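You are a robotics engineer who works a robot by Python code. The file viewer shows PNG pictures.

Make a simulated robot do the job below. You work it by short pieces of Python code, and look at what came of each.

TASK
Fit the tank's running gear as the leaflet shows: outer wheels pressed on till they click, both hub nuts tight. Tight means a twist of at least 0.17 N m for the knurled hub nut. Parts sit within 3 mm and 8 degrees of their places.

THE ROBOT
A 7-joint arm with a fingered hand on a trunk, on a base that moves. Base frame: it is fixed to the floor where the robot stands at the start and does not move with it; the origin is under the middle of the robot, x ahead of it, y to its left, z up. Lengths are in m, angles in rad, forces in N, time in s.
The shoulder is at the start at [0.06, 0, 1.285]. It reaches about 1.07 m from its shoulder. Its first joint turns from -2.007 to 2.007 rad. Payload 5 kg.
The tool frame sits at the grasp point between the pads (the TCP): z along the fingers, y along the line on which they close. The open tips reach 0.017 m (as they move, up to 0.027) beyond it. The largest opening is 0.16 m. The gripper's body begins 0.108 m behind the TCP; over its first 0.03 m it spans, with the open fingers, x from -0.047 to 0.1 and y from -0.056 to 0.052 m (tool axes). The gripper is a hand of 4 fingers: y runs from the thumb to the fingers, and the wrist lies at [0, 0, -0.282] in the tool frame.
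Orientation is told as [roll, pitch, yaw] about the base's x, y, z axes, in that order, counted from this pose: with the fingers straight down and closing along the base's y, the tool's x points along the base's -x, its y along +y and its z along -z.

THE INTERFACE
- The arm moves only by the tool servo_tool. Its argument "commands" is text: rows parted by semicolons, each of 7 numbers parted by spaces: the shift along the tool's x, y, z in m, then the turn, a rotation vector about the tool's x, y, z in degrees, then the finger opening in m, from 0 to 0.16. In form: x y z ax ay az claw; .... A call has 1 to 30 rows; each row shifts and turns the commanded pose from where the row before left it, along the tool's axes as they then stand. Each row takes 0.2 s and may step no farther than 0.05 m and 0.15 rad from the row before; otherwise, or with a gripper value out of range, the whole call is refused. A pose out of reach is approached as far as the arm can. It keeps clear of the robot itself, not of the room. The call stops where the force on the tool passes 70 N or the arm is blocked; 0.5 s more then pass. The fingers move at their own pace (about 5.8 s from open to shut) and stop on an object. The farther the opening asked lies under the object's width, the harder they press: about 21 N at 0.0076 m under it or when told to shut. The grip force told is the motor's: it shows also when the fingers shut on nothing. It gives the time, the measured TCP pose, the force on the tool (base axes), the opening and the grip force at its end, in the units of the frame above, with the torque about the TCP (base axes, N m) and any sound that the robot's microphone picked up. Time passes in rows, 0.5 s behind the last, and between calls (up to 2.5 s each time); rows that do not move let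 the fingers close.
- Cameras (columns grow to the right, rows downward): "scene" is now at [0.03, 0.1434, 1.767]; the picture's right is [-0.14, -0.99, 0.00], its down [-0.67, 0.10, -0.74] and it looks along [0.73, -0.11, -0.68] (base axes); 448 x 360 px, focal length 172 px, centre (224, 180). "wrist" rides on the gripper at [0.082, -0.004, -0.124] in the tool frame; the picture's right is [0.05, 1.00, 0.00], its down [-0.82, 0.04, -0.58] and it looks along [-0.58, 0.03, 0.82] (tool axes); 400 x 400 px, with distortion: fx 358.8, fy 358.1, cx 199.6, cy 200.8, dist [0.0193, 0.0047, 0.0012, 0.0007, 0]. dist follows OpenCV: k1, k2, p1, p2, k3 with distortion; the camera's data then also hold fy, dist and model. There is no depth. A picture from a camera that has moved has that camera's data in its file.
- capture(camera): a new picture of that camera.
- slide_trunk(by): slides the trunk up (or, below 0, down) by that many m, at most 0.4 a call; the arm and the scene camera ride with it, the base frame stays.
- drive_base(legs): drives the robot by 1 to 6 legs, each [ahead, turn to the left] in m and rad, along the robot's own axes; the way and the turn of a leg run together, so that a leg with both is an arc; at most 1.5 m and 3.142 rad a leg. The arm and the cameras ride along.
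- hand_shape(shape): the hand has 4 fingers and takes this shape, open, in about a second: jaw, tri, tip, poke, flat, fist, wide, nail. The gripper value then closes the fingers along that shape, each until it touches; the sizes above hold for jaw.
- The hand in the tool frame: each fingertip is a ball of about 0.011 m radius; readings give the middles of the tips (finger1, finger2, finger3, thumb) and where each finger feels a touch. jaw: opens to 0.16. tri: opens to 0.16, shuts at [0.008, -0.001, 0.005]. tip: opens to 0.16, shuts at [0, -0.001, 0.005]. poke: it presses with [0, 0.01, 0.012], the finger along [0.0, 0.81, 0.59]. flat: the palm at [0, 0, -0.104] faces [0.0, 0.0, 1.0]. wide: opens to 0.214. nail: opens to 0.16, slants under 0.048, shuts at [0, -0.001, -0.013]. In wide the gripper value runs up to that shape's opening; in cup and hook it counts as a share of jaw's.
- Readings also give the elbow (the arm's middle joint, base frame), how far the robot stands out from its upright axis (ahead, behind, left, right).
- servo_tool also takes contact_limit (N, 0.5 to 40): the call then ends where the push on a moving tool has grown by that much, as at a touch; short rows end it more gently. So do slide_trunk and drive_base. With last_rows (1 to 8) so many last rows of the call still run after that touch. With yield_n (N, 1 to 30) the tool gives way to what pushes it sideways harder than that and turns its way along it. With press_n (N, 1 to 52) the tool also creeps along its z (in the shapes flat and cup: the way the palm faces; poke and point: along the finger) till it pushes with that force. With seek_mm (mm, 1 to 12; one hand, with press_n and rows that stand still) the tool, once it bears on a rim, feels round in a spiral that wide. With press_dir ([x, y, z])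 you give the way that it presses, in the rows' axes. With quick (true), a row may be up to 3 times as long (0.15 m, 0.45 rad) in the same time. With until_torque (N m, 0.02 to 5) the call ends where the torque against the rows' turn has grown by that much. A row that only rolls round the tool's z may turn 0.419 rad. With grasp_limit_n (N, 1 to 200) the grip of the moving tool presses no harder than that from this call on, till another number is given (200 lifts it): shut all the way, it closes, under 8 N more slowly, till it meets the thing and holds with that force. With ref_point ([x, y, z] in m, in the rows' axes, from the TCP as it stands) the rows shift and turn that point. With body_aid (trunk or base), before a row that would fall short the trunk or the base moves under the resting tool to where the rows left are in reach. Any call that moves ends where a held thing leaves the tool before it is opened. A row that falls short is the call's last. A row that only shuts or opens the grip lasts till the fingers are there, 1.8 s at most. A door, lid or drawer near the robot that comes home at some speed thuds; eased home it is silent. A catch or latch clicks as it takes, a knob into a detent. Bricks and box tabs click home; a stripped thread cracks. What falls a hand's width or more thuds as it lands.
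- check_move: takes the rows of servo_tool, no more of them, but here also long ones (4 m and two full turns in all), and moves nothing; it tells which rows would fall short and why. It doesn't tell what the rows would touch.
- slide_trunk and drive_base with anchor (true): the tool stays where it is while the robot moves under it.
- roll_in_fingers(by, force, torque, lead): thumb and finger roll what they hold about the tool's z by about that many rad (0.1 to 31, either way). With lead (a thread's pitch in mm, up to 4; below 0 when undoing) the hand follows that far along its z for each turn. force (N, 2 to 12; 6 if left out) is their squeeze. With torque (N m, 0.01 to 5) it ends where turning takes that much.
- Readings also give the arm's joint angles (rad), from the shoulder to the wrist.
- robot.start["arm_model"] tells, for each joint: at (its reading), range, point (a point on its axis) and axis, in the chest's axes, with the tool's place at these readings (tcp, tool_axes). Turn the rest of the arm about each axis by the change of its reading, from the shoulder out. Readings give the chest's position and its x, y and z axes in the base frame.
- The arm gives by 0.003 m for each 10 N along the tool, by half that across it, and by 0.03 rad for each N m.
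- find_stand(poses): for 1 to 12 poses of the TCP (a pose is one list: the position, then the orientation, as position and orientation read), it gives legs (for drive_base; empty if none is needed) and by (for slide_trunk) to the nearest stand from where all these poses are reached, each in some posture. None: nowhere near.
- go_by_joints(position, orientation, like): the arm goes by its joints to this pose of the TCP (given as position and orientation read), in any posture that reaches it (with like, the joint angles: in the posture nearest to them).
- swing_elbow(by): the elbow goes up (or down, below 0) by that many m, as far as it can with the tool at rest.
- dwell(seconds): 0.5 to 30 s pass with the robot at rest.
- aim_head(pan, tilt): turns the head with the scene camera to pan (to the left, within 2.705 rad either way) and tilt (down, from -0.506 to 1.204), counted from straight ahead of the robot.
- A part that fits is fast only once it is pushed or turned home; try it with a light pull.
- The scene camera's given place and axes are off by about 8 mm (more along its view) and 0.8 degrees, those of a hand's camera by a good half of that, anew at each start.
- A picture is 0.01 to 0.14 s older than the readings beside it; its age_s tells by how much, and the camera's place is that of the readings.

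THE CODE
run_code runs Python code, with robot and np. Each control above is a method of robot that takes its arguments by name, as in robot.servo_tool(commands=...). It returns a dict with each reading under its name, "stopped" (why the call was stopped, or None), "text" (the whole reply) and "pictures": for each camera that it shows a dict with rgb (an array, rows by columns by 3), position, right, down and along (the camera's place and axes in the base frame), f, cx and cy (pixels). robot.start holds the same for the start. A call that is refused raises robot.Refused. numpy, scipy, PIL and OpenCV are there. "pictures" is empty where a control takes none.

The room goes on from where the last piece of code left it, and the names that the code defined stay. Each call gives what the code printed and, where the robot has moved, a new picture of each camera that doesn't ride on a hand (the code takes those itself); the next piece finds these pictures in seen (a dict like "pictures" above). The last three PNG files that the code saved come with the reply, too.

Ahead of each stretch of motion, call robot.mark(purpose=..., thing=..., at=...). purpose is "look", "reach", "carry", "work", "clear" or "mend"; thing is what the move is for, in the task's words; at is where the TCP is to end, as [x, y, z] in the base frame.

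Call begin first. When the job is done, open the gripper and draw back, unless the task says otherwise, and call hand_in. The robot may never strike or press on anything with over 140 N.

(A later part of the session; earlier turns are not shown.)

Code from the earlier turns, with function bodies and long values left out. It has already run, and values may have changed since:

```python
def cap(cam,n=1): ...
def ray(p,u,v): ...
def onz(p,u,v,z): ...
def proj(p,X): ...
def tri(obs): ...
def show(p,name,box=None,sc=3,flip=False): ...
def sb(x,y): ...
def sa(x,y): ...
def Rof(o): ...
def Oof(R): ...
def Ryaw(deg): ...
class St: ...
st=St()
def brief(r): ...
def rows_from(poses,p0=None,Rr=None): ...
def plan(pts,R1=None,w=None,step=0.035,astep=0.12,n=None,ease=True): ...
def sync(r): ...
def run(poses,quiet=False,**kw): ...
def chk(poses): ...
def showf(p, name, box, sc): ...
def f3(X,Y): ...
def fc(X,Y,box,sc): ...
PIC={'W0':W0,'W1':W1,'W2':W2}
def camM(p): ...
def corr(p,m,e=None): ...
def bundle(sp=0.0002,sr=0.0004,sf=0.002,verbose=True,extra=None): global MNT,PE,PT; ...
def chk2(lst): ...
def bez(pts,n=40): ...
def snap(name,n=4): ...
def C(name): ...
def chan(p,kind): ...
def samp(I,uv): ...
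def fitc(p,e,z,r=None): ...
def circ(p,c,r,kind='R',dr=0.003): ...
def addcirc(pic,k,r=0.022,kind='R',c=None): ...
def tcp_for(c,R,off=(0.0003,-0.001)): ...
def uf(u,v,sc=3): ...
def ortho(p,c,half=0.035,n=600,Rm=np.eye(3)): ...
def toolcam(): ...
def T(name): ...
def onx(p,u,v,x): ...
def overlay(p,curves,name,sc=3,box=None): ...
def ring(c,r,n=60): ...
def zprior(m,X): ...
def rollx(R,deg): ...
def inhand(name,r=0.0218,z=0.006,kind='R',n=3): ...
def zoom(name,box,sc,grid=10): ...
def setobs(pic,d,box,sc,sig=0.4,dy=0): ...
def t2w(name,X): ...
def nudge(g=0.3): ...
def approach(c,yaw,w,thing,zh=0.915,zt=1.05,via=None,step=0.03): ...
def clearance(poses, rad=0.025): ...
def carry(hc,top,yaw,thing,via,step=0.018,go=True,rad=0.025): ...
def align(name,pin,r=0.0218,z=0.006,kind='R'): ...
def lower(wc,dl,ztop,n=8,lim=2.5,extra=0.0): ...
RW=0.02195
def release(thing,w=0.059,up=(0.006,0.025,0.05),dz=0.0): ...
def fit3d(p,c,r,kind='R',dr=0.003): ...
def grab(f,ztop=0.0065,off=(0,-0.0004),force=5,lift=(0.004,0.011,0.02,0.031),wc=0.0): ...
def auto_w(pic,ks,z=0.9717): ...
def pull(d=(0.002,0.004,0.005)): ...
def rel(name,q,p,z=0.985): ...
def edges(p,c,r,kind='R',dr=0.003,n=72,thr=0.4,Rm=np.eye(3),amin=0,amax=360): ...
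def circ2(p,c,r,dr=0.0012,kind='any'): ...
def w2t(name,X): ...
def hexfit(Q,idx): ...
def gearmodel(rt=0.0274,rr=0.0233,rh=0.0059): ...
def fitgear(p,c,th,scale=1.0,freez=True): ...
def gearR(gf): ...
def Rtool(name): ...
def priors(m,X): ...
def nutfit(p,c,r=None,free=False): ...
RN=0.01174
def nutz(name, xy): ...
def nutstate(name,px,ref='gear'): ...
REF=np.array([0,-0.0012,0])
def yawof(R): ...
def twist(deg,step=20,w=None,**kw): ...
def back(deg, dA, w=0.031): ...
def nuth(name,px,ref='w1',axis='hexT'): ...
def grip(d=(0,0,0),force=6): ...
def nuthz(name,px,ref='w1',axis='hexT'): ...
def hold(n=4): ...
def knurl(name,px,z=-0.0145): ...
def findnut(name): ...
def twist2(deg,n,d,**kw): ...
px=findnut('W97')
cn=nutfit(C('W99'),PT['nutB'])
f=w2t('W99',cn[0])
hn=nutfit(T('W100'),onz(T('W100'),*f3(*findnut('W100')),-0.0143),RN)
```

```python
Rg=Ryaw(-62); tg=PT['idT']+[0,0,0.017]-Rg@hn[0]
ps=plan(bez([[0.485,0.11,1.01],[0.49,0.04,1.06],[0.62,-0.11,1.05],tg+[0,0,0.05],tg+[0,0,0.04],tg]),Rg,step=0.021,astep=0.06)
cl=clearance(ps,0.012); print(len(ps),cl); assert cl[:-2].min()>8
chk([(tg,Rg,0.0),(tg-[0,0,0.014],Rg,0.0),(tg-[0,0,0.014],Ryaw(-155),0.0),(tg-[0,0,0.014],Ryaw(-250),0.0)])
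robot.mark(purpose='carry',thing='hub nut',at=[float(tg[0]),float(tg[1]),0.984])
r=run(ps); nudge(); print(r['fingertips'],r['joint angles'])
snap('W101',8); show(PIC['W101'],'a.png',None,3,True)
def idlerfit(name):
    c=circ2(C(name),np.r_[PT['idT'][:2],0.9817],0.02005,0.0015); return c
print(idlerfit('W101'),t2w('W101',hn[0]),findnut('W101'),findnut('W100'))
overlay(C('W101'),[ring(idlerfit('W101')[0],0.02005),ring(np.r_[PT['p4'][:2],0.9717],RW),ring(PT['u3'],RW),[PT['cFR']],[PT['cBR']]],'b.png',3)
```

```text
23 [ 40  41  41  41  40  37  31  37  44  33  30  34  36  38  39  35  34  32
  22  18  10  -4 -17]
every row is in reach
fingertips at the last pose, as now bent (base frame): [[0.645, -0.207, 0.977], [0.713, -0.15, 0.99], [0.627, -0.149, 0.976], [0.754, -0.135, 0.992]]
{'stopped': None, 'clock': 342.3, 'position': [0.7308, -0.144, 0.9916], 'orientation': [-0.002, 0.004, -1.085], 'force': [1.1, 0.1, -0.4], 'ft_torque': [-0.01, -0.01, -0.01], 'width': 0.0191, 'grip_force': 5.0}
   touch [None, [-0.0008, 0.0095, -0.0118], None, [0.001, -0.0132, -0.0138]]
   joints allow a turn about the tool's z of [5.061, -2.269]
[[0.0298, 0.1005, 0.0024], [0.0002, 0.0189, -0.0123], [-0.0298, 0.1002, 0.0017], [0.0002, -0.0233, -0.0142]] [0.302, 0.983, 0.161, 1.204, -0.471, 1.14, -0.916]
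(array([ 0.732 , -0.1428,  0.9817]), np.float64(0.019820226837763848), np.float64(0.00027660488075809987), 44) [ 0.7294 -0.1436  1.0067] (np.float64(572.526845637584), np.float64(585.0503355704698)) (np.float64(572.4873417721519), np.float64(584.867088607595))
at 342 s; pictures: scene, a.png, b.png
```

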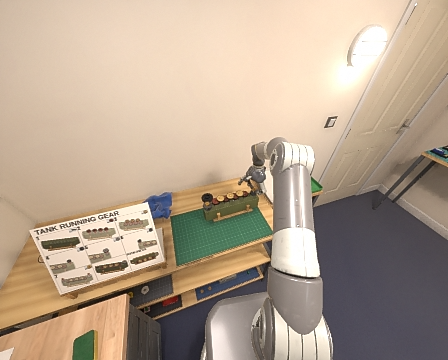

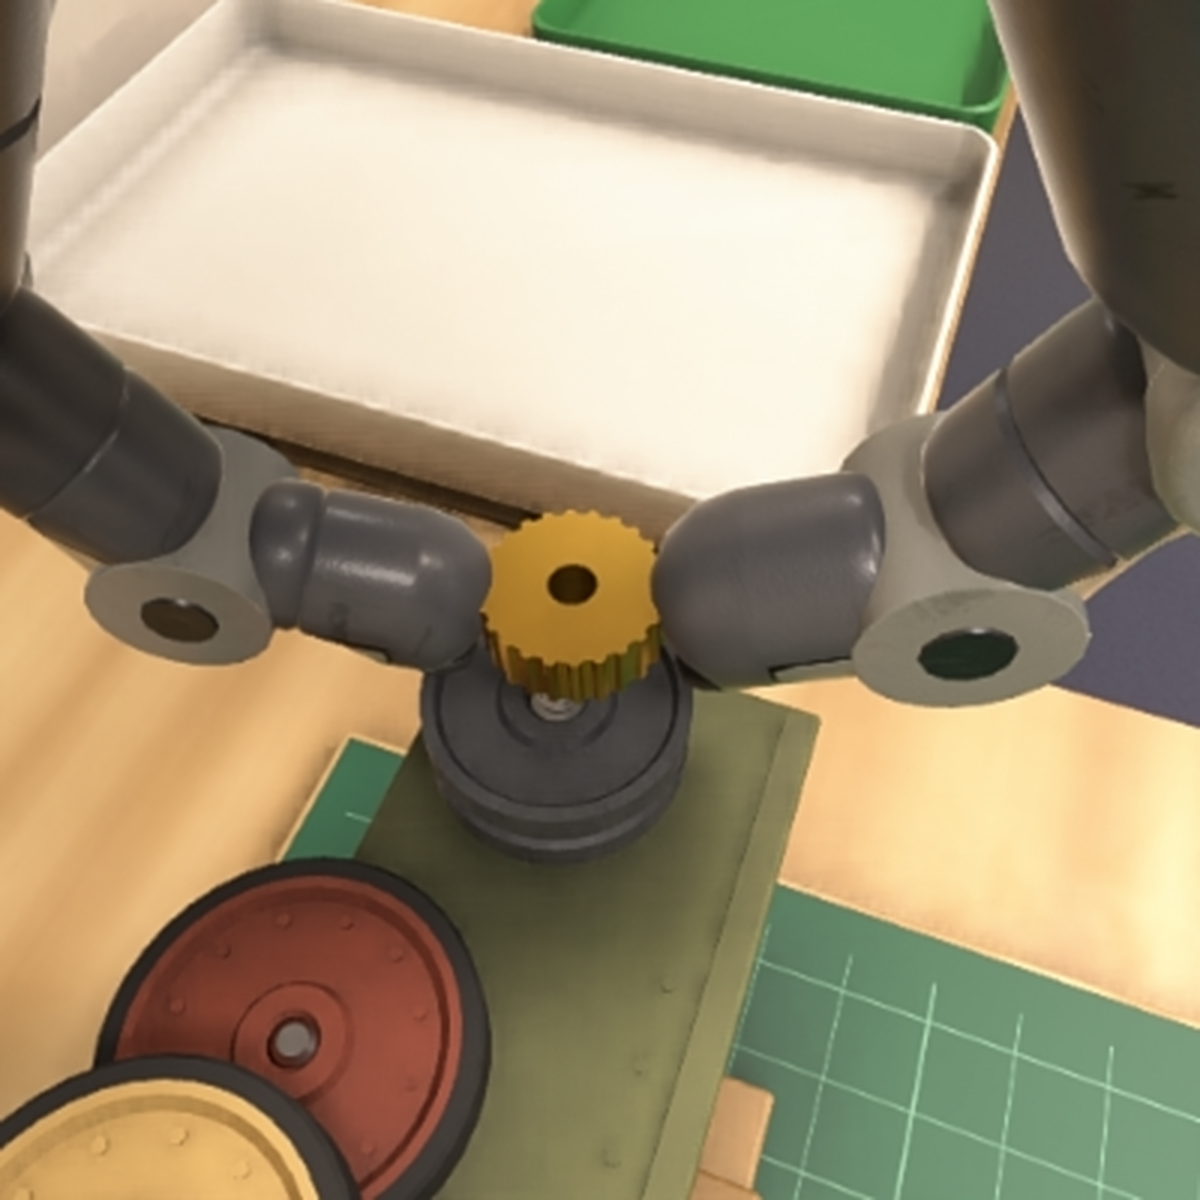

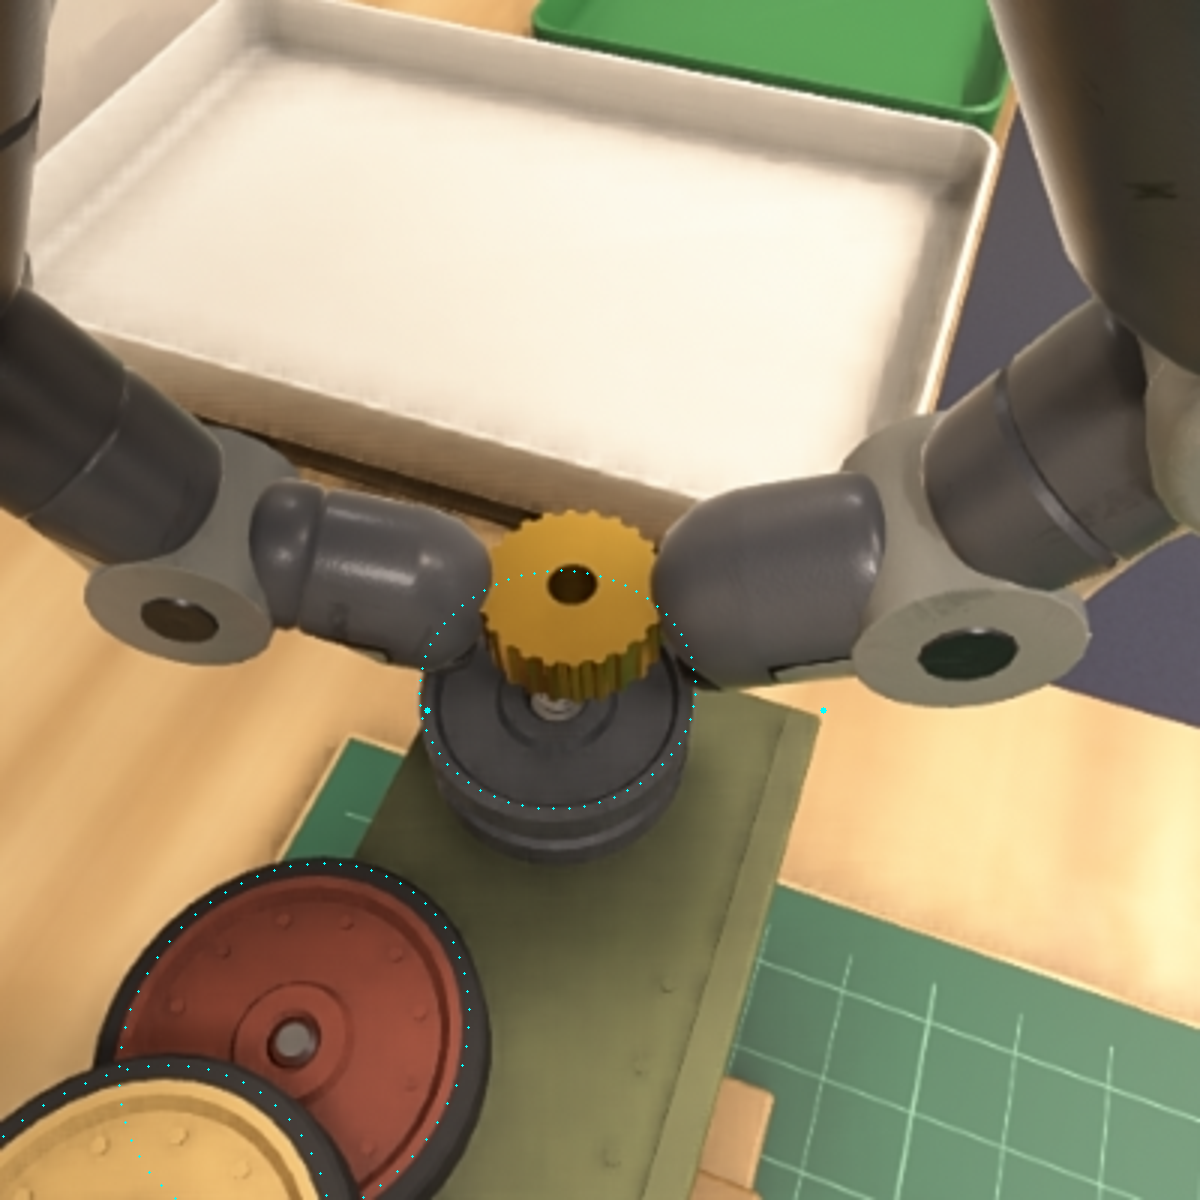

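```python
PT['w4']=np.r_[PT['p4'][:2],0.9717]
wf=fit3d(C('W101'),PT['w4'],RW); off=wf[0]-PT['w4']; print(wf,off)
p=C('W101'); zi_=0.9817+off[2]
e=edges(p,np.r_[0.732,-0.1425,zi_],0.02005,'any',0.0012,n=60,amin=20,amax=215); ci=fitc(p,e,zi_,0.02005); print(ci,fitc(p,e,zi_))
stud=(PT['idT']+off); print(stud)
stud[:2]=(stud[:2]+ci[0][:2])/2
wc=t2w('W101',hn[0]); dl=stud-wc; print(dl)
assert np.abs(dl[:2]).max()<0.004 and np.linalg.norm((PT['idT']+off-ci[0])[:2])<0.0012
xy=st.p[:2]+dl[:2]; zs=st.p[2]+dl[2]+0.0085
r=run([(np.r_[xy,z],st.R,0.0) for z in np.linspace(st.p[2],zs,6)],contact_limit=2)
robot.mark(purpose='work',thing='hub nut',at=[0.731,-0.1425,0.98])
if not r['stopped']: r=run([(st.p,st.R,0.0)]*5,press_n=2)
snap('W102',6); show(PIC['W102'],'a.png',None,3,True); nuth('W102',findnut('W102'),'w4','idT')
```

```text
(array([ 0.7374, -0.0853,  0.97  ]), array([ 0.0492, -0.2159]), 4e-05, 81) [ 0.0003  0.0016 -0.0017]
(array([ 0.7316, -0.1417,  0.98  ]), np.float64(0.020118499870423107), np.float64(4.9284356880216484e-05)) (array([ 0.7316, -0.1417,  0.98  ]), np.float64(0.020046883372046877), np.float64(4.8636997126729614e-05))
[ 0.7313 -0.1409  0.9895]
[ 0.0021  0.0023 -0.0171]
{'stopped': "stopped in row 6: the force on the tool changed by as much as was asked; the commanded pose now lies on the row's line, as far along as the tool got", 'clock': 344.2, 'position': [0.7341, -0.1423, 0.985], 'orientation': [0.0, 0.002, -1.085], 'force': [2.0, -1.1, -0.9], 'ft_torque': [-0.02, 0.02, 0.0], 'width': 0.0187, 'grip_force': 5.4}
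   touch [None, [-0.0005, 0.0104, -0.0116], None, [0.0014, -0.0124, -0.0137]]
   joints allow a turn about the tool's z of [4.887, -2.269]
   stopped in row 6 the force on the tool changed by as much as was asked; the commanded pose now lies on the row's line, as far along as the tool got
W102 nut top [ 0.7308 -0.1427  1.0003] in tool [ 0.0018 -0.0013 -0.0159]
at 344 s; pictures: scene, a.png
```

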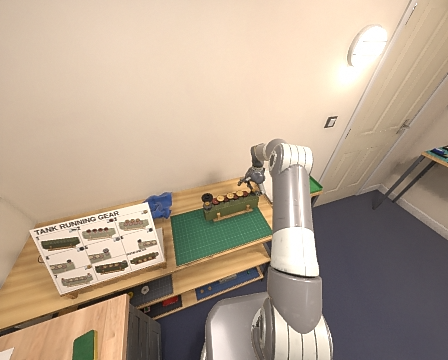

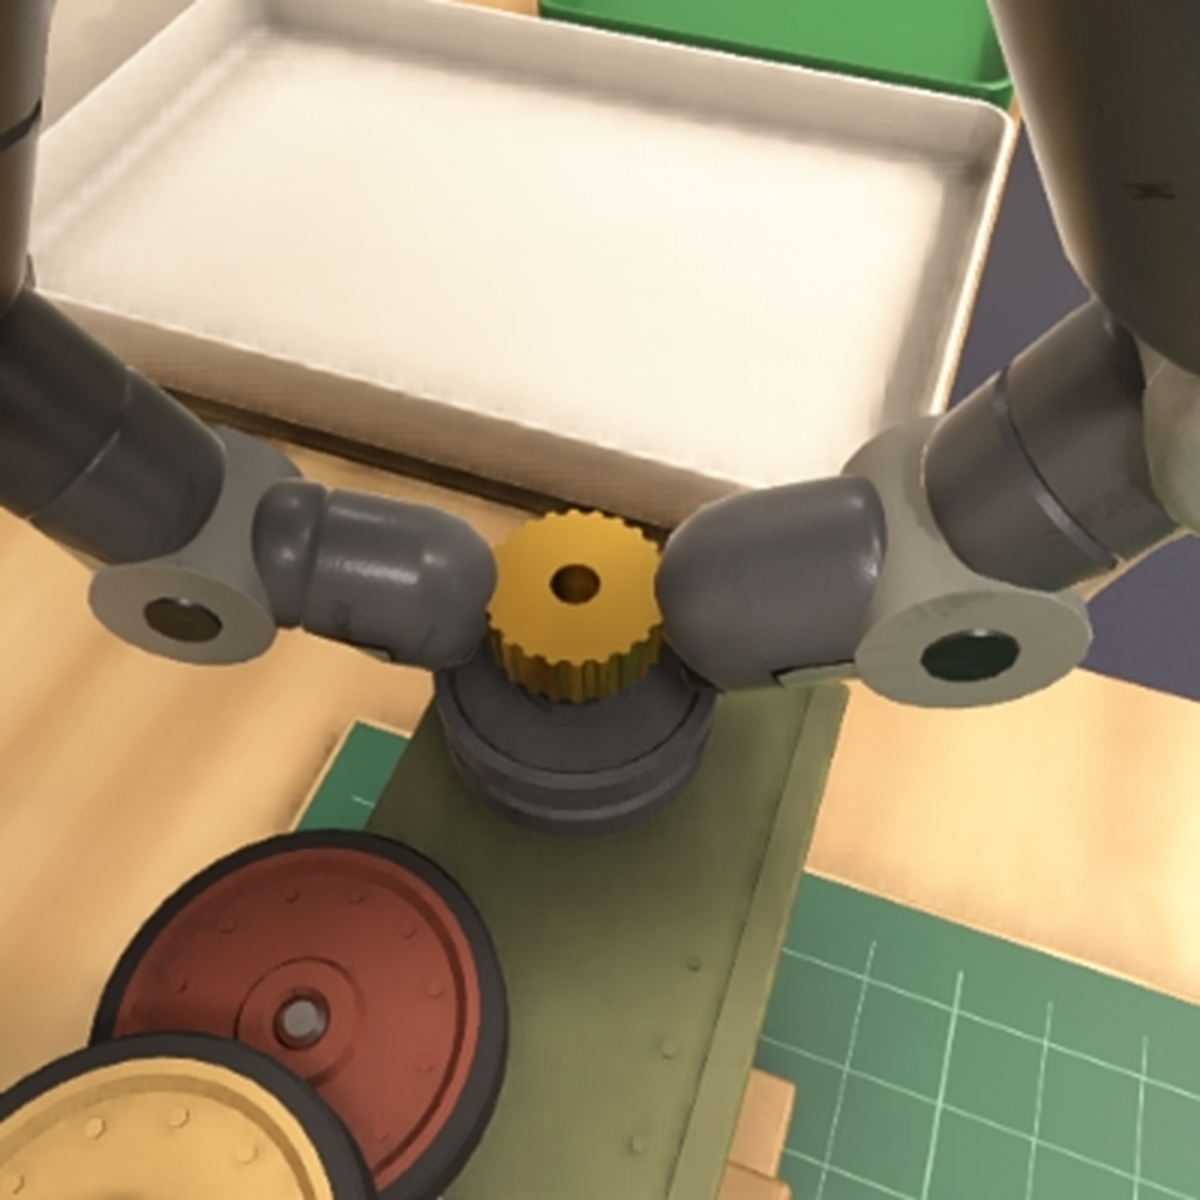

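```python
p0=st.p+[0.0005,-0.0005,0]
r=run([(p0,st.R,0.0)]*6,press_n=2); sync(r)
snap('W103',6); nuth('W103',findnut('W103'),'w4','idT')
r=twist(186,step=16,press_n=2); st.p[2]=r['position'][2]
snap('W104',6); show(PIC['W104'],'a.png',None,2,True); print(findnut('W104'))
```

```text
{'stopped': None, 'clock': 345.5, 'position': [0.7344, -0.1425, 0.9845], 'orientation': [0.0, 0.002, -1.085], 'force': [0.3, 0.4, 2.0], 'ft_torque': [0.0, 0.01, 0.02], 'width': 0.0183, 'grip_force': 5.0}
   mean force [0.52, -0.25, 1.86]
   touch [None, [-0.0012, 0.0102, -0.0121], None, [0.0004, -0.0134, -0.0147]]
   joints allow a turn about the tool's z of [4.887, -2.269]
W103 nut top [ 0.7307 -0.1427  1.    ] in tool [ 0.0021 -0.0015 -0.0168]
{'stopped': None, 'clock': 348.5, 'position': [0.7303, -0.1426, 0.9821], 'orientation': [0.0, 0.001, 1.946], 'force': [-2.4, 0.0, 2.2], 'ft_torque': [0.03, 0.01, 0.03], 'width': 0.0178, 'grip_force': 5.2}
   touch [None, [-0.0006, 0.0102, -0.0115], None, [0.0014, -0.013, -0.0145]]
   joints allow a turn about the tool's z of [1.745, -5.585]
(np.float64(570.9423076923077), np.float64(581.6538461538462))
at 349 s; pictures: scene, a.png
```

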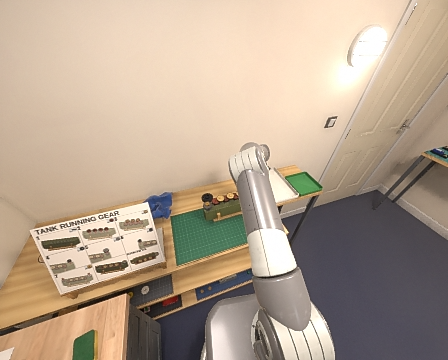

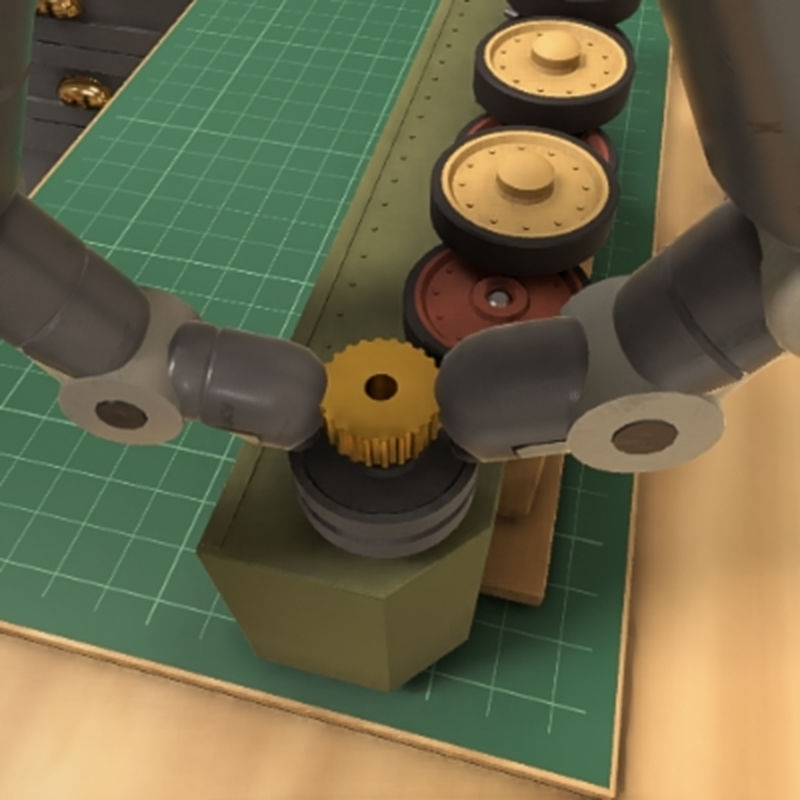

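```python
r=twist(42,step=14,until_torque=0.07)
r=back(228,np.array([-0.0005,0,0.0005]))
snap('W105',6); nt=nuth('W105',findnut('W105'),'w4','idT'); show(PIC['W105'],'a.png',None,2,True); print(nutfit(T('W105'),nt,RN))
```

```text
{'stopped': None, 'clock': 349.5, 'position': [0.7309, -0.1424, 0.9831], 'orientation': [0.002, -0.001, 1.219], 'force': [-3.1, 1.3, 1.3], 'ft_torque': [-0.02, 0.02, 0.02], 'width': 0.0179, 'grip_force': 5.0}
   touch [None, [-0.0009, 0.0108, -0.0111], None, [0.0014, -0.0125, -0.0145]]
   joints allow a turn about the tool's z of [1.047, -6.283]
{'stopped': None, 'clock': 353.6, 'position': [0.7326, -0.1412, 0.9838], 'orientation': [0.001, -0.002, -1.076], 'force': [0.1, -0.2, -0.3], 'ft_torque': [0.02, -0.04, 0.05], 'width': 0.0304, 'grip_force': 0.0}
   joints allow a turn about the tool's z of [4.887, -2.269]
W105 nut top [ 0.7308 -0.1427  0.9996] in tool [ 0.0031 -0.0003 -0.0163]
(array([ 0.0022, -0.0002, -0.015 ]), array([ 0.1384, -0.3446]), np.float64(0.01174), np.float64(0.00307), 24, 5e-05)
at 354 s; pictures: scene, a.png
```

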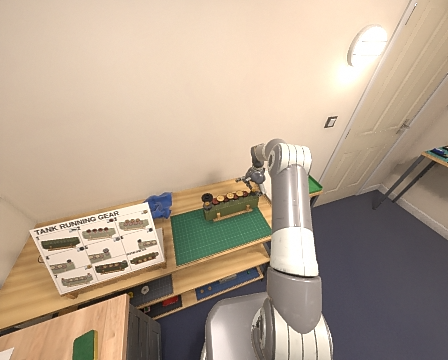

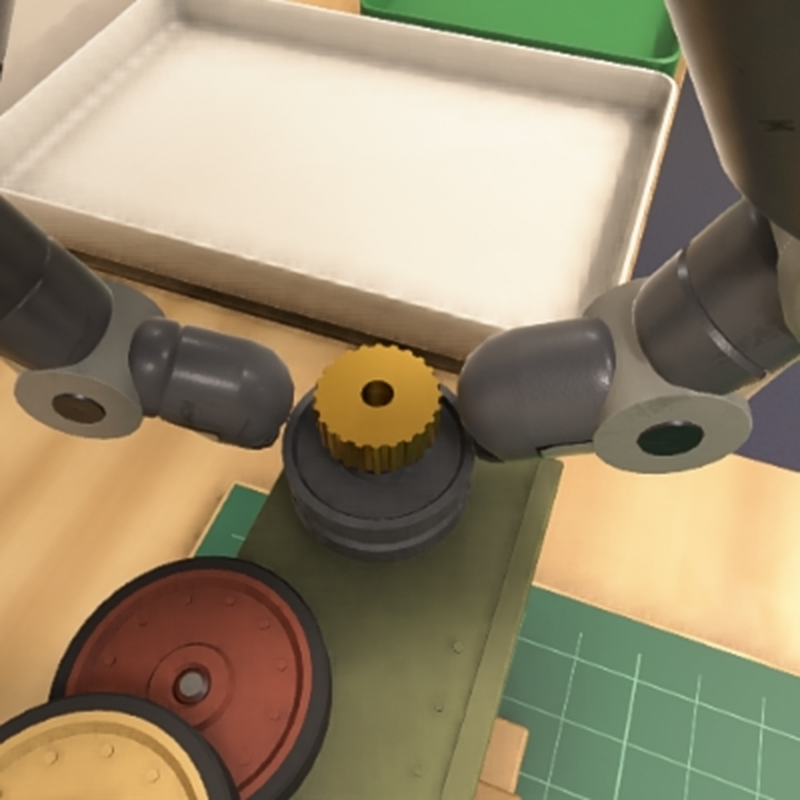

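```python
def nutidler(name):
    px=findnut(name); n=nutfit(T(name),onz(T(name),*f3(*px),-0.0145),RN)
    t,z=nuthz(name,px,'w4','idT'); print('fit',n[0],n[1],'knurl',knurl(name,px)); return n[0],z
d0=st.R.T@np.array([-0.0003,0.0015,0]); zprev=0.9996
for i in range(3):
    r=grip(d0 if i==0 else (0,0,0),force=8)
    r=twist(228,step=18,until_torque=0.075)
    if r['stopped']: break
    r=back(228,np.array([0,0,-0.0006]))
    snap('W106',6); nt,z=nutidler('W106')
    if z>zprev+0.0001 or r.get('touch'): print('check'); break
    zprev=z
show(PIC['W106'],'a.png',None,2,True)
```

```text
{'stopped': None, 'clock': 355.3, 'position': [0.7328, -0.1399, 0.9827], 'orientation': [-0.002, -0.002, -1.086], 'force': [0.3, 0.7, 0.1], 'ft_torque': [0.0, 0.0, 0.01], 'width': 0.0187, 'grip_force': 8.3}
   touch [None, [-0.0012, 0.0104, -0.0123], None, [-0.0014, -0.014, -0.0143]]
   joints allow a turn about the tool's z of [4.887, -2.269]
{'stopped': None, 'clock': 358.4, 'position': [0.7298, -0.142, 0.9826], 'orientation': [0.004, 0.0, 1.211], 'force': [-0.7, -1.7, 1.4], 'ft_torque': [0.05, 0.02, -0.01], 'width': 0.0179, 'grip_force': 7.9}
   touch [None, [0.0003, 0.0094, -0.0118], None, [-0.0011, -0.0127, -0.0135]]
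   joints allow a turn about the tool's z of [1.047, -6.283]
{'stopped': None, 'clock': 362.0, 'position': [0.733, -0.1412, 0.981], 'orientation': [0.002, -0.002, -1.077], 'force': [0.5, -0.3, -0.3], 'ft_torque': [-0.02, 0.0, -0.02], 'width': 0.0309, 'grip_force': 0.1}
   joints allow a turn about the tool's z of [4.887, -2.269]
W106 nut top [ 0.7314 -0.1422  0.9996] in tool [ 0.0011 -0.0012 -0.0176]
fit [ 0.     -0.0011 -0.0161] [0.2206 0.2347] knurl (np.float64(6.8), np.float64(0.26))
{'stopped': None, 'clock': 363.7, 'position': [0.7334, -0.1403, 0.9824], 'orientation': [0.002, 0.0, -1.087], 'force': [0.3, 0.1, -0.5], 'ft_torque': [0.01, 0.02, 0.02], 'width': 0.018, 'grip_force': 8.0}
   mean force [0.07, 0.19, 0.17]
   touch [None, [-0.0014, 0.0102, -0.0114], None, [0.0002, -0.014, -0.0141]]
   joints allow a turn about the tool's z of [4.887, -2.269]
{'stopped': None, 'clock': 366.8, 'position': [0.7301, -0.1416, 0.9816], 'orientation': [0.004, 0.001, 1.214], 'force': [-0.2, -2.3, 0.6], 'ft_torque': [0.0, 0.01, 0.01], 'width': 0.0178, 'grip_force': 8.1}
   touch [None, [-0.0015, 0.0106, -0.0107], None, [0.0014, -0.014, -0.0134]]
   joints allow a turn about the tool's z of [1.047, -6.283]
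{'stopped': None, 'clock': 370.5, 'position': [0.7321, -0.1411, 0.9819], 'orientation': [0.0, -0.003, -1.081], 'force': [-1.1, 0.4, 0.3], 'ft_torque': [-0.04, -0.02, -0.01], 'width': 0.0313, 'grip_force': 0.2}
   joints allow a turn about the tool's z of [4.887, -2.269]
W106 nut top [ 0.7307 -0.1427  0.9983] in tool [ 0.0008 -0.0007 -0.0163]
fit [ 0.0002 -0.0006 -0.0155] [0.0591 0.0254] knurl (np.float64(2.8), np.float64(0.26))
{'stopped': None, 'clock': 372.1, 'position': [0.732, -0.1406, 0.9816], 'orientation': [-0.002, -0.001, -1.087], 'force': [-0.3, 0.4, 0.0], 'ft_torque': [-0.01, -0.01, 0.0], 'width': 0.0198, 'grip_force': 7.8}
   mean force [0.06, 0.22, 0.2]
   touch [None, [-0.001, 0.0116, -0.0122], None, [-0.0023, -0.0131, -0.0145]]
   joints allow a turn about the tool's z of [4.887, -2.269]
{'stopped': None, 'clock': 375.2, 'position': [0.7311, -0.1419, 0.9805], 'orientation': [0.0, -0.001, 1.214], 'force': [-0.3, -2.0, -0.2], 'ft_torque': [0.03, 0.0, 0.02], 'width': 0.0179, 'grip_force': 8.4}
   touch [None, [-0.0006, 0.0104, -0.0123], None, [0.0003, -0.0124, -0.0142]]
   joints allow a turn about the tool's z of [1.047, -6.283]
{'stopped': None, 'clock': 378.9, 'position': [0.7324, -0.1403, 0.9817], 'orientation': [-0.001, -0.005, -1.082], 'force': [0.2, -0.7, -0.3], 'ft_torque': [0.01, 0.02, 0.02], 'width': 0.031, 'grip_force': 0.0}
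   joints allow a turn about the tool's z of [4.887, -2.269]
W106 nut top [ 0.7309 -0.1426  0.9977] in tool [ 0.0013 -0.0005 -0.0159]
fit [ 0.0005 -0.0004 -0.0149] [0.121  0.1033] knurl (np.float64(8.0), np.float64(0.25))
at 379 s; pictures: scene, a.png
```

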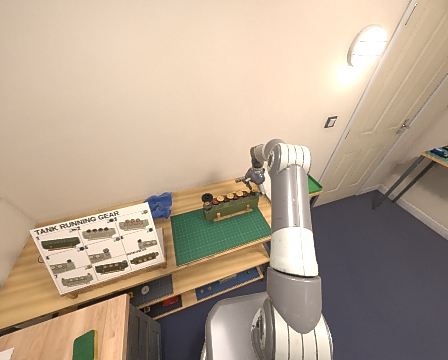

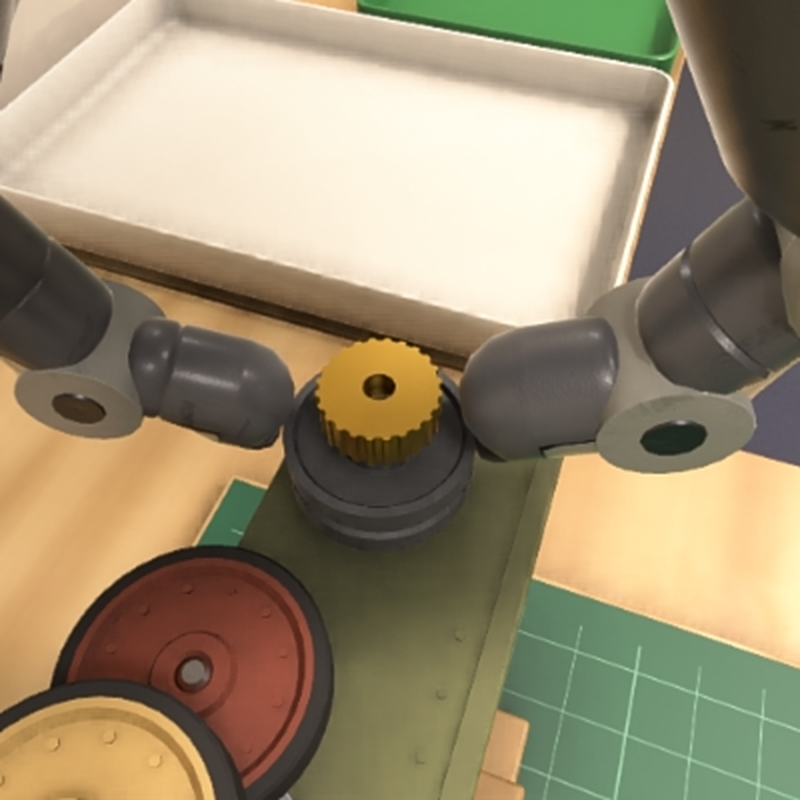

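```python
for i in range(4):
    r=grip(force=8)
    r=twist(228,step=18,until_torque=0.07)
    if r['stopped'] or r['ft_torque'][2]>0.07: break
    r=back(228,np.array([0,0,-0.0005]))
    snap('W107',6); nt,z=nutidler('W107')
    if z>zprev+0.0003 or r.get('touch'): print('check'); break
    zprev=z
snap('W108',6); show(PIC['W108'],'a.png',None,2,True)
```

```text
{'stopped': None, 'clock': 380.4, 'position': [0.7322, -0.1408, 0.9817], 'orientation': [-0.003, -0.006, -1.089], 'force': [0.2, 0.6, -0.6], 'ft_torque': [0.0, -0.02, 0.03], 'width': 0.0193, 'grip_force': 7.4}
   mean force [0.06, 0.29, -0.09]
   touch [None, [-0.0012, 0.0089, -0.0118], None, [-0.0004, -0.0135, -0.0141]]
   joints allow a turn about the tool's z of [4.887, -2.269]
{'stopped': None, 'clock': 383.4, 'position': [0.731, -0.1426, 0.9813], 'orientation': [0.001, 0.001, 1.212], 'force': [0.3, -3.0, -0.3], 'ft_torque': [0.04, -0.02, 0.0], 'width': 0.0179, 'grip_force': 7.6}
   touch [None, [-0.0008, 0.0104, -0.0122], None, [0.0013, -0.0145, -0.0147]]
   joints allow a turn about the tool's z of [1.047, -6.283]
{'stopped': None, 'clock': 387.1, 'position': [0.732, -0.1408, 0.9803], 'orientation': [-0.001, 0.001, -1.083], 'force': [-0.1, -1.0, -0.2], 'ft_torque': [0.02, 0.0, -0.02], 'width': 0.0309, 'grip_force': 0.2}
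   joints allow a turn about the tool's z of [4.887, -2.269]
W107 nut top [ 0.731  -0.1426  0.9973] in tool [ 0.0011 -0.0002 -0.0168]
fit [ 0.0001 -0.0001 -0.0154] [ 0.4889 -0.3105] knurl (np.float64(3.8), np.float64(0.26))
{'stopped': None, 'clock': 388.6, 'position': [0.7333, -0.1403, 0.9804], 'orientation': [-0.002, -0.001, -1.087], 'force': [0.4, 1.7, 0.5], 'ft_torque': [-0.02, 0.0, 0.0], 'width': 0.0191, 'grip_force': 7.9}
   mean force [-0.03, 0.27, 0.09]
   touch [None, [-0.0011, 0.0097, -0.0122], None, [-0.0021, -0.0129, -0.0149]]
   joints allow a turn about the tool's z of [4.887, -2.269]
{'stopped': None, 'clock': 391.6, 'position': [0.7302, -0.1426, 0.9794], 'orientation': [0.004, 0.006, 1.209], 'force': [-0.5, -3.1, -0.3], 'ft_torque': [0.05, 0.01, -0.01], 'width': 0.0177, 'grip_force': 7.8}
   touch [None, [-0.0004, 0.01, -0.0126], None, [-0.0002, -0.0133, -0.014]]
   joints allow a turn about the tool's z of [1.047, -6.283]
{'stopped': None, 'clock': 395.3, 'position': [0.7309, -0.14, 0.9804], 'orientation': [-0.001, -0.005, -1.08], 'force': [0.1, 0.2, -0.4], 'ft_torque': [-0.02, 0.03, 0.01], 'width': 0.0311, 'grip_force': 0.1}
   joints allow a turn about the tool's z of [4.887, -2.269]
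W107 nut top [ 0.731  -0.1425  0.9967] in tool [ 0.0013 -0.0005 -0.0166]
fit [ 0.0003 -0.0004 -0.0154] [0.2338 0.0975] knurl (np.float64(7.2), np.float64(0.25))
{'stopped': None, 'clock': 400.7, 'position': [0.733, -0.1397, 0.9804], 'orientation': [0.004, -0.004, -1.085], 'force': [3.7, 1.6, -0.6], 'ft_torque': [0.03, -0.08, -0.04], 'width': 0.0251, 'grip_force': 8.3}
   mean force [2.01, 1.26, 0.16]
   touch [None, [0.0004, 0.0171, -0.0012], None, [-0.0001, -0.0152, -0.0151]]
   joints allow a turn about the tool's z of [4.887, -2.269]
{'stopped': None, 'clock': 403.9, 'position': [0.7308, -0.1404, 0.9816], 'orientation': [0.0, 0.001, 1.213], 'force': [0.1, 1.6, -0.1], 'ft_torque': [-0.01, 0.0, 0.09], 'width': 0.0193, 'grip_force': 8.4}
   touch [None, [0.0004, 0.0112, -0.0135], None, [0.0018, -0.0137, -0.0142]]
   joints allow a turn about the tool's z of [1.047, -6.283]
at 404 s; pictures: scene, a.png
```

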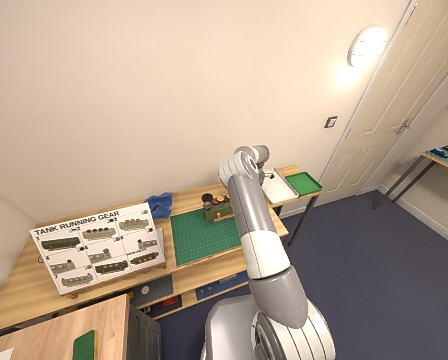

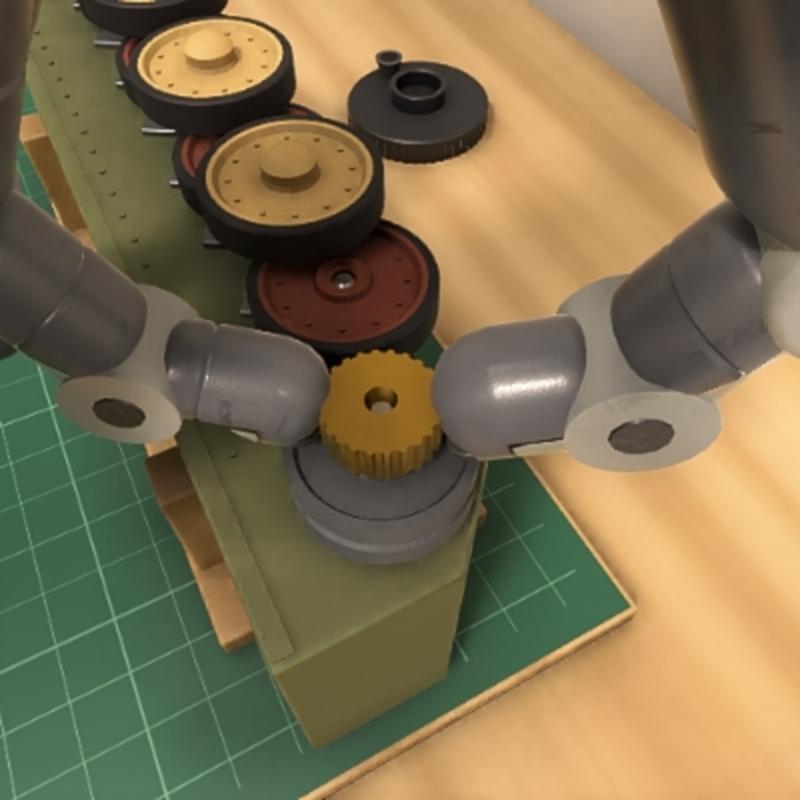

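```python
r=back(55,np.array([0,0,0]))
snap('W109',8); show(PIC['W109'],'a.png',None,3,True)
px=findnut('W109'); n=nutfit(T('W109'),onz(T('W109'),*f3(*px),-0.014),RN); print(px,n,knurl('W109',px))
nt=nuth('W109',px,'u3','idT'); uf3=fit3d(T('W109'),w2t('W109',PT['u3']),RW); print(uf3)
```

```text
{'stopped': None, 'clock': 406.1, 'position': [0.7311, -0.1422, 0.9806], 'orientation': [0.003, 0.005, 2.181], 'force': [0.1, 0.5, 0.5], 'ft_torque': [0.01, 0.03, -0.01], 'width': 0.0313, 'grip_force': 0.0}
   joints allow a turn about the tool's z of [1.92, -5.411]
(np.float64(572.8652694610779), np.float64(590.2005988023952)) (array([ 0.0017, -0.001 , -0.0152]), array([ 0.1888, -0.438 ]), np.float64(0.01174), np.float64(0.00309), 24, 5e-05) (np.float64(4.5), np.float64(0.21))
W109 nut top [ 0.7315 -0.1421  0.994 ] in tool [ 0.0008 -0.0009 -0.0139]
(array([-0.0695, -0.0501, -0.005 ]), array([ 0.1978, -0.3144]), 4e-05, 120)
at 406 s; pictures: scene, a.png
```

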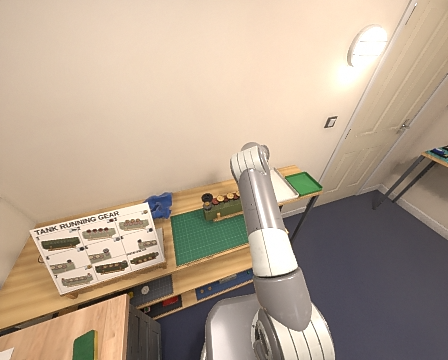

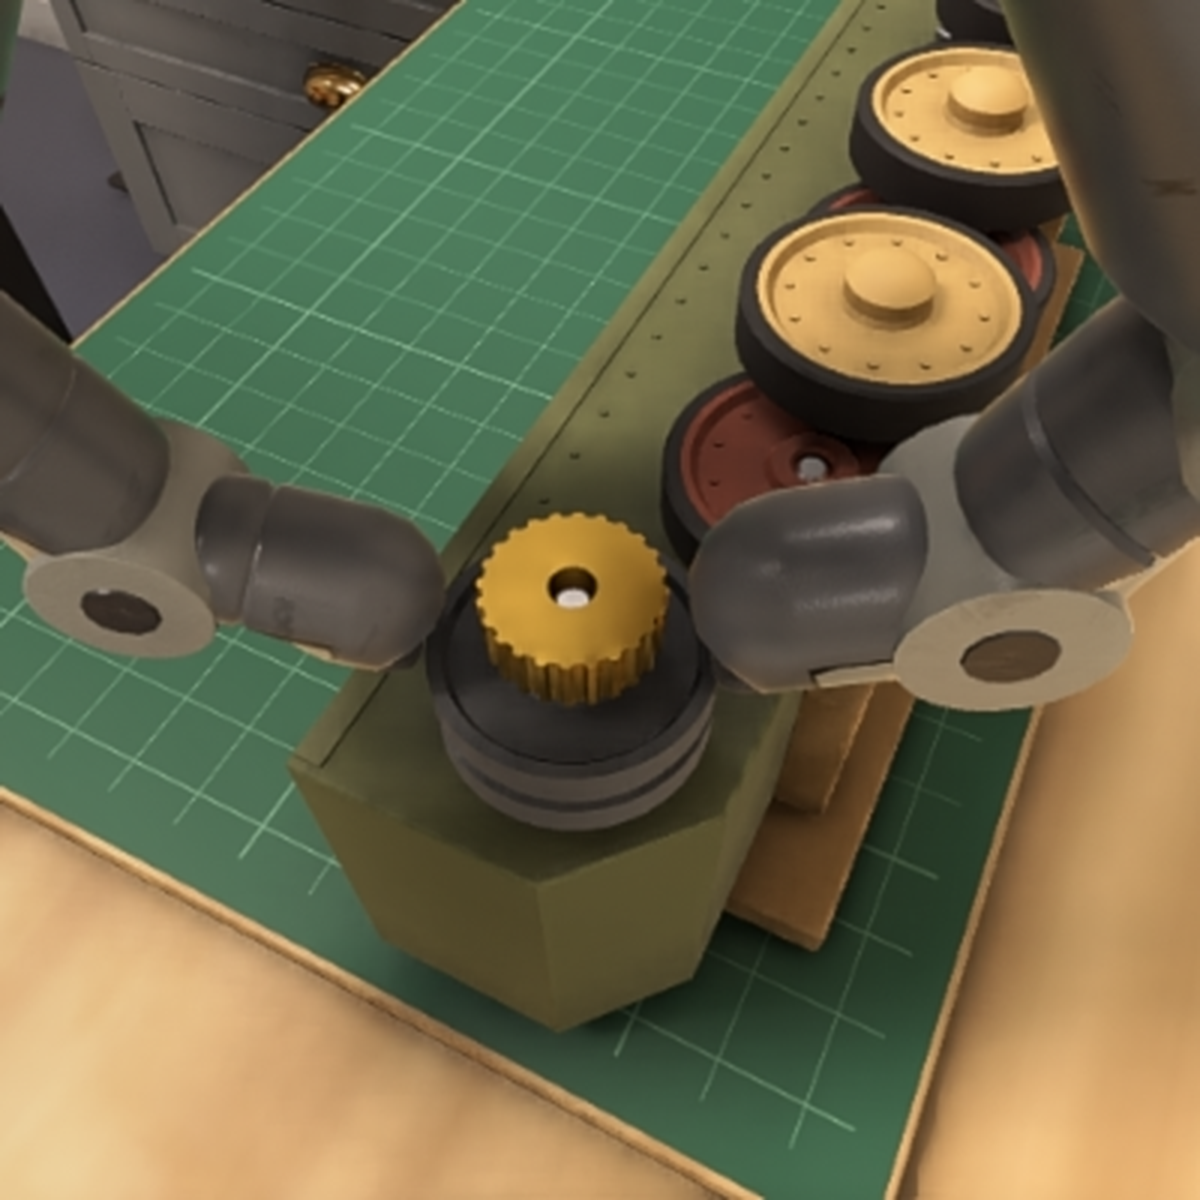

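```python
import inspect
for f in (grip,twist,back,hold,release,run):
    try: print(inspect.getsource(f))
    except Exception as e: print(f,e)
print(st['p'],st['R'],st['w'])
print(st['last']['text'])
snap('pre',1); show(PIC['pre'],'a.png',None,2,True)
```

```text
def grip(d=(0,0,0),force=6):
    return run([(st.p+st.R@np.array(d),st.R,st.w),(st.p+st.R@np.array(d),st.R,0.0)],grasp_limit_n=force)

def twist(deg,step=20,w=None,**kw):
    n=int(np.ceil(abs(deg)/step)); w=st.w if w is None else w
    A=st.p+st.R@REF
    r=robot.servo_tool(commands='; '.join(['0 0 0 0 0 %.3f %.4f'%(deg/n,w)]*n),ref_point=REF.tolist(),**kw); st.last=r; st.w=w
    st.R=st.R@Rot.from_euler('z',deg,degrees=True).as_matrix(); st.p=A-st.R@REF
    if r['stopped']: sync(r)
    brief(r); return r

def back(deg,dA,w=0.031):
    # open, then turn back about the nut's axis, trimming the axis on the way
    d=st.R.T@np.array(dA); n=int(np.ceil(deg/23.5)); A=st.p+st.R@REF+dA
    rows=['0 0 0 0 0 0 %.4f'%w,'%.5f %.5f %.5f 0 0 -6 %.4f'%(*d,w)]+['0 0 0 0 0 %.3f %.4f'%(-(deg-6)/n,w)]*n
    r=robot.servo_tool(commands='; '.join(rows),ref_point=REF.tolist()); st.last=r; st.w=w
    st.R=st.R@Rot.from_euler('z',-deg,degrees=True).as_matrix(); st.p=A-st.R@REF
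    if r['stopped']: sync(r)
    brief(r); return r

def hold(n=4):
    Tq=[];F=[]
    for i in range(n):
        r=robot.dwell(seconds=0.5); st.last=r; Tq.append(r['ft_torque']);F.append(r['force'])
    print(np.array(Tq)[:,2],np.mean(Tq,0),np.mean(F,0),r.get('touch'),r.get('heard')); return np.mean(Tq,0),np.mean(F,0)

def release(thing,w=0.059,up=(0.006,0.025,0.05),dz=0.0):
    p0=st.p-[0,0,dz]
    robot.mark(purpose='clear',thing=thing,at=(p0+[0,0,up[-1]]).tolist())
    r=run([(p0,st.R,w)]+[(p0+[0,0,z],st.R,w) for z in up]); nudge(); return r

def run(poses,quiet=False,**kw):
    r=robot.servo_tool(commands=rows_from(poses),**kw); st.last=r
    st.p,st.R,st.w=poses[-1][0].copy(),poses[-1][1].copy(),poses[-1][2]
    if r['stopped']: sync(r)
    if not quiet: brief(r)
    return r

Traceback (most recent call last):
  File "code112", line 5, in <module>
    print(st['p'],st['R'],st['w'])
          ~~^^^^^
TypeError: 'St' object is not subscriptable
at 406 s; pictures: none, as the robot has not moved
```

```python
print(st.p,st.R,st.w,REF)
print(st.last['text'])
snap('pre',1); show(PIC['pre'],'a.png',None,2,True)
```

```text
[ 0.7316 -0.1422  0.9798] [[ 0.5712 -0.8208 -0.0009]
 [-0.8208 -0.5712  0.0018]
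 [-0.002  -0.0002 -1.    ]] 0.031 [ 0.     -0.0012  0.    ]
clock: 406.1
position: [0.7311, -0.1422, 0.9806]
orientation: [0.003, 0.005, 2.181]
force: [0.1, 0.5, 0.5]
ft_torque: [0.01, 0.03, -0.01]
width: 0.0313
grip_force: 0.0
shape: nail
fingertips: [[0.0303, 0.1228, -0.0123], [-0.0005, 0.0254, -0.0126], [-0.0299, 0.1252, -0.0151], [-0.0001, -0.0291, -0.0144]]
joint angles: [-0.089, 1.058, -0.529, 1.216, 0.22, 1.178, 1.705]
elbow: [0.4132, 0.0107, 1.4446]
joints allow a turn about the tool's z of: [1.92, -5.411]
trunk travel left (down, up): [-0.892, 0.098]
robot x, y, heading: [0.0016, 0.0036, 0.002]
stands out: [0.815, 0.302, 0.345, 0.345]
chest position: [0.0001, -0.0002, 1.2847]
chest axes: [[1.0, 0.0001, 0.0], [-0.0001, 1.0, 0.0001], [0.0, -0.0001, 1.0]]
head pan, tilt: [-0.145, 0.744]
at 406 s; pictures: a.png
```

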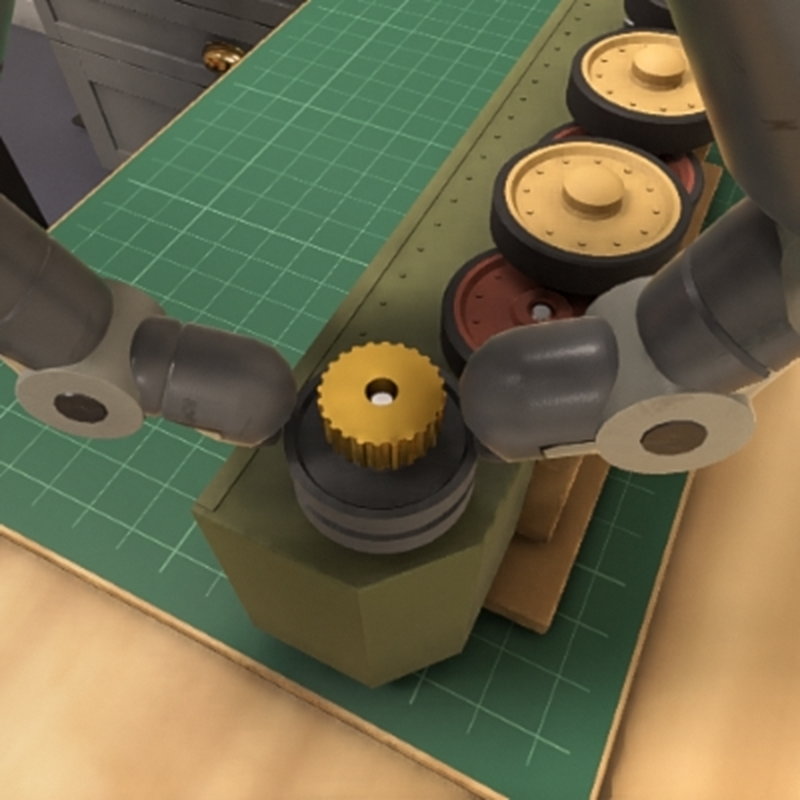

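```python
robot.mark(purpose='work',thing='hub nut',at=(st.p+st.R@np.array((0.001,0.0002,-0.0007))).tolist())
r=grip((0.001,0.0002,-0.0007),force=200)
print(r['text'])
snap('g9',1); show(PIC['g9'],'a.png',None,2,True)
```

```text
{'stopped': None, 'clock': 407.6, 'position': [0.7311, -0.1432, 0.9815], 'orientation': [0.002, 0.002, 2.172], 'force': [-1.1, 0.6, -0.4], 'ft_torque': [0.01, -0.01, 0.02], 'width': 0.0191, 'grip_force': 21.7}
   touch [None, [-0.0002, 0.0109, -0.0124], None, [-0.0002, -0.013, -0.0137]]
   joints allow a turn about the tool's z of [1.92, -5.411]
clock: 407.6
position: [0.7311, -0.1432, 0.9815]
orientation: [0.002, 0.002, 2.172]
force: [-1.1, 0.6, -0.4]
ft_torque: [0.01, -0.01, 0.02]
width: 0.0191
grip_force: 21.7
shape: nail
fingertips: [[0.0299, 0.1104, -0.0035], [-0.0003, 0.0191, -0.013], [-0.0302, 0.1103, -0.0023], [0.0006, -0.022, -0.0147]]
touch: [-, [-0.0002, 0.0109, -0.0124], -, [-0.0002, -0.013, -0.0137]]
joint angles: [-0.087, 1.059, -0.532, 1.213, 0.222, 1.182, 1.71]
elbow: [0.4132, 0.0107, 1.4446]
joints allow a turn about the tool's z of: [1.92, -5.411]
trunk travel left (down, up): [-0.892, 0.098]
robot x, y, heading: [0.0016, 0.0036, 0.002]
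stands out: [0.813, 0.302, 0.345, 0.345]
chest position: [0.0003, -0.0001, 1.2847]
chest axes: [[1.0, 0.0, -0.0002], [0.0, 1.0, -0.0001], [0.0002, 0.0001, 1.0]]
head pan, tilt: [-0.145, 0.744]
at 408 s; pictures: scene, a.png
```

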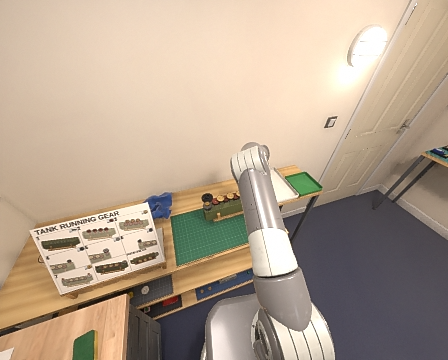

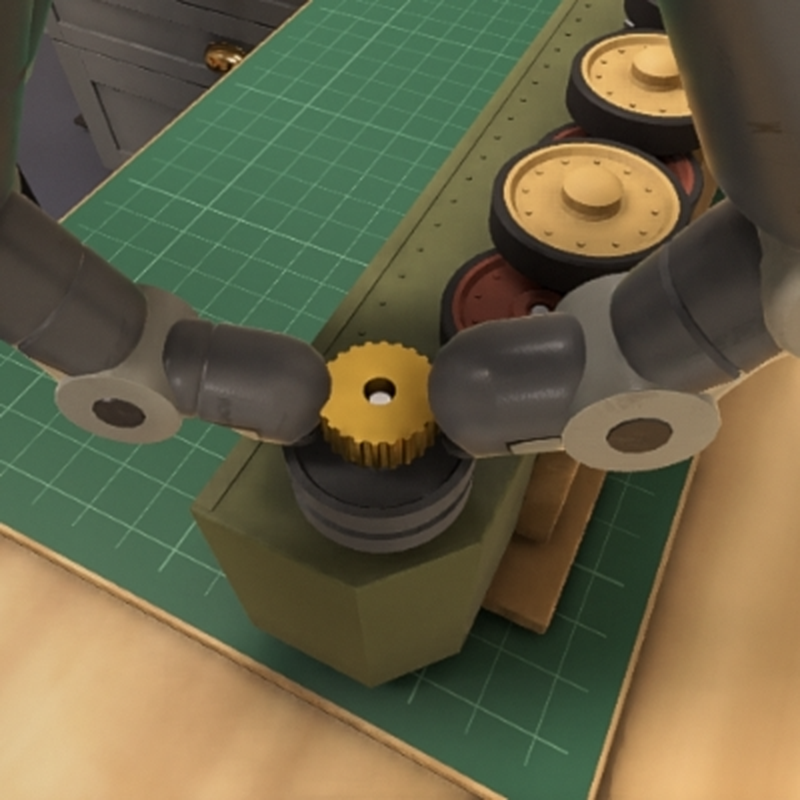

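```python
r=twist(24,step=12,until_torque=0.23)
print(r['text'])
snap('g10',1); show(PIC['g10'],'a.png',None,2,True)
for n in ('pre','g9','g10'):
    try:
        px=findnut(n); print(n,px,knurl(n,px))
    except Exception as e: print(n,e)
```

```text
{'stopped': None, 'clock': 408.4, 'position': [0.7301, -0.1418, 0.9818], 'orientation': [-0.001, 0.003, 1.758], 'force': [0.4, 0.0, 1.1], 'ft_torque': [0.01, -0.03, 0.17], 'width': 0.0184, 'grip_force': 21.0}
   touch [None, [0.0001, 0.011, -0.0124], None, [0.0008, -0.0119, -0.0125]]
   joints allow a turn about the tool's z of [1.571, -5.76]
clock: 408.4
position: [0.7301, -0.1418, 0.9818]
orientation: [-0.001, 0.003, 1.758]
force: [0.4, 0.0, 1.1]
ft_torque: [0.01, -0.03, 0.17]
width: 0.0184
grip_force: 21.0
shape: nail
fingertips: [[0.0299, 0.1017, 0.0024], [-0.0001, 0.0185, -0.0126], [-0.03, 0.1032, 0.0027], [0.0006, -0.022, -0.0147]]
touch: [-, [0.0001, 0.011, -0.0124], -, [0.0008, -0.0119, -0.0125]]
joint angles: [-0.138, 1.086, -0.628, 1.216, 0.312, 1.216, 2.063]
elbow: [0.4183, 0.0277, 1.4361]
joints allow a turn about the tool's z of: [1.571, -5.76]
trunk travel left (down, up): [-0.892, 0.098]
robot x, y, heading: [0.0016, 0.0036, 0.002]
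stands out: [0.821, 0.302, 0.345, 0.345]
chest position: [0.0002, -0.0001, 1.2847]
chest axes: [[1.0, -0.0001, -0.0001], [0.0001, 1.0, -0.0001], [0.0001, 0.0001, 1.0]]
head pan, tilt: [-0.145, 0.744]
pre (np.float64(573.0722891566265), np.float64(590.3313253012049)) (np.float64(4.6), np.float64(0.22))
g9 (np.float64(569.7176470588236), np.float64(588.9176470588236)) (np.float64(3.9), np.float64(0.26))
g10 (np.float64(568.6896551724137), np.float64(593.5689655172414)) (np.float64(10.8), np.float64(0.13))
at 408 s; pictures: scene, a.png
```

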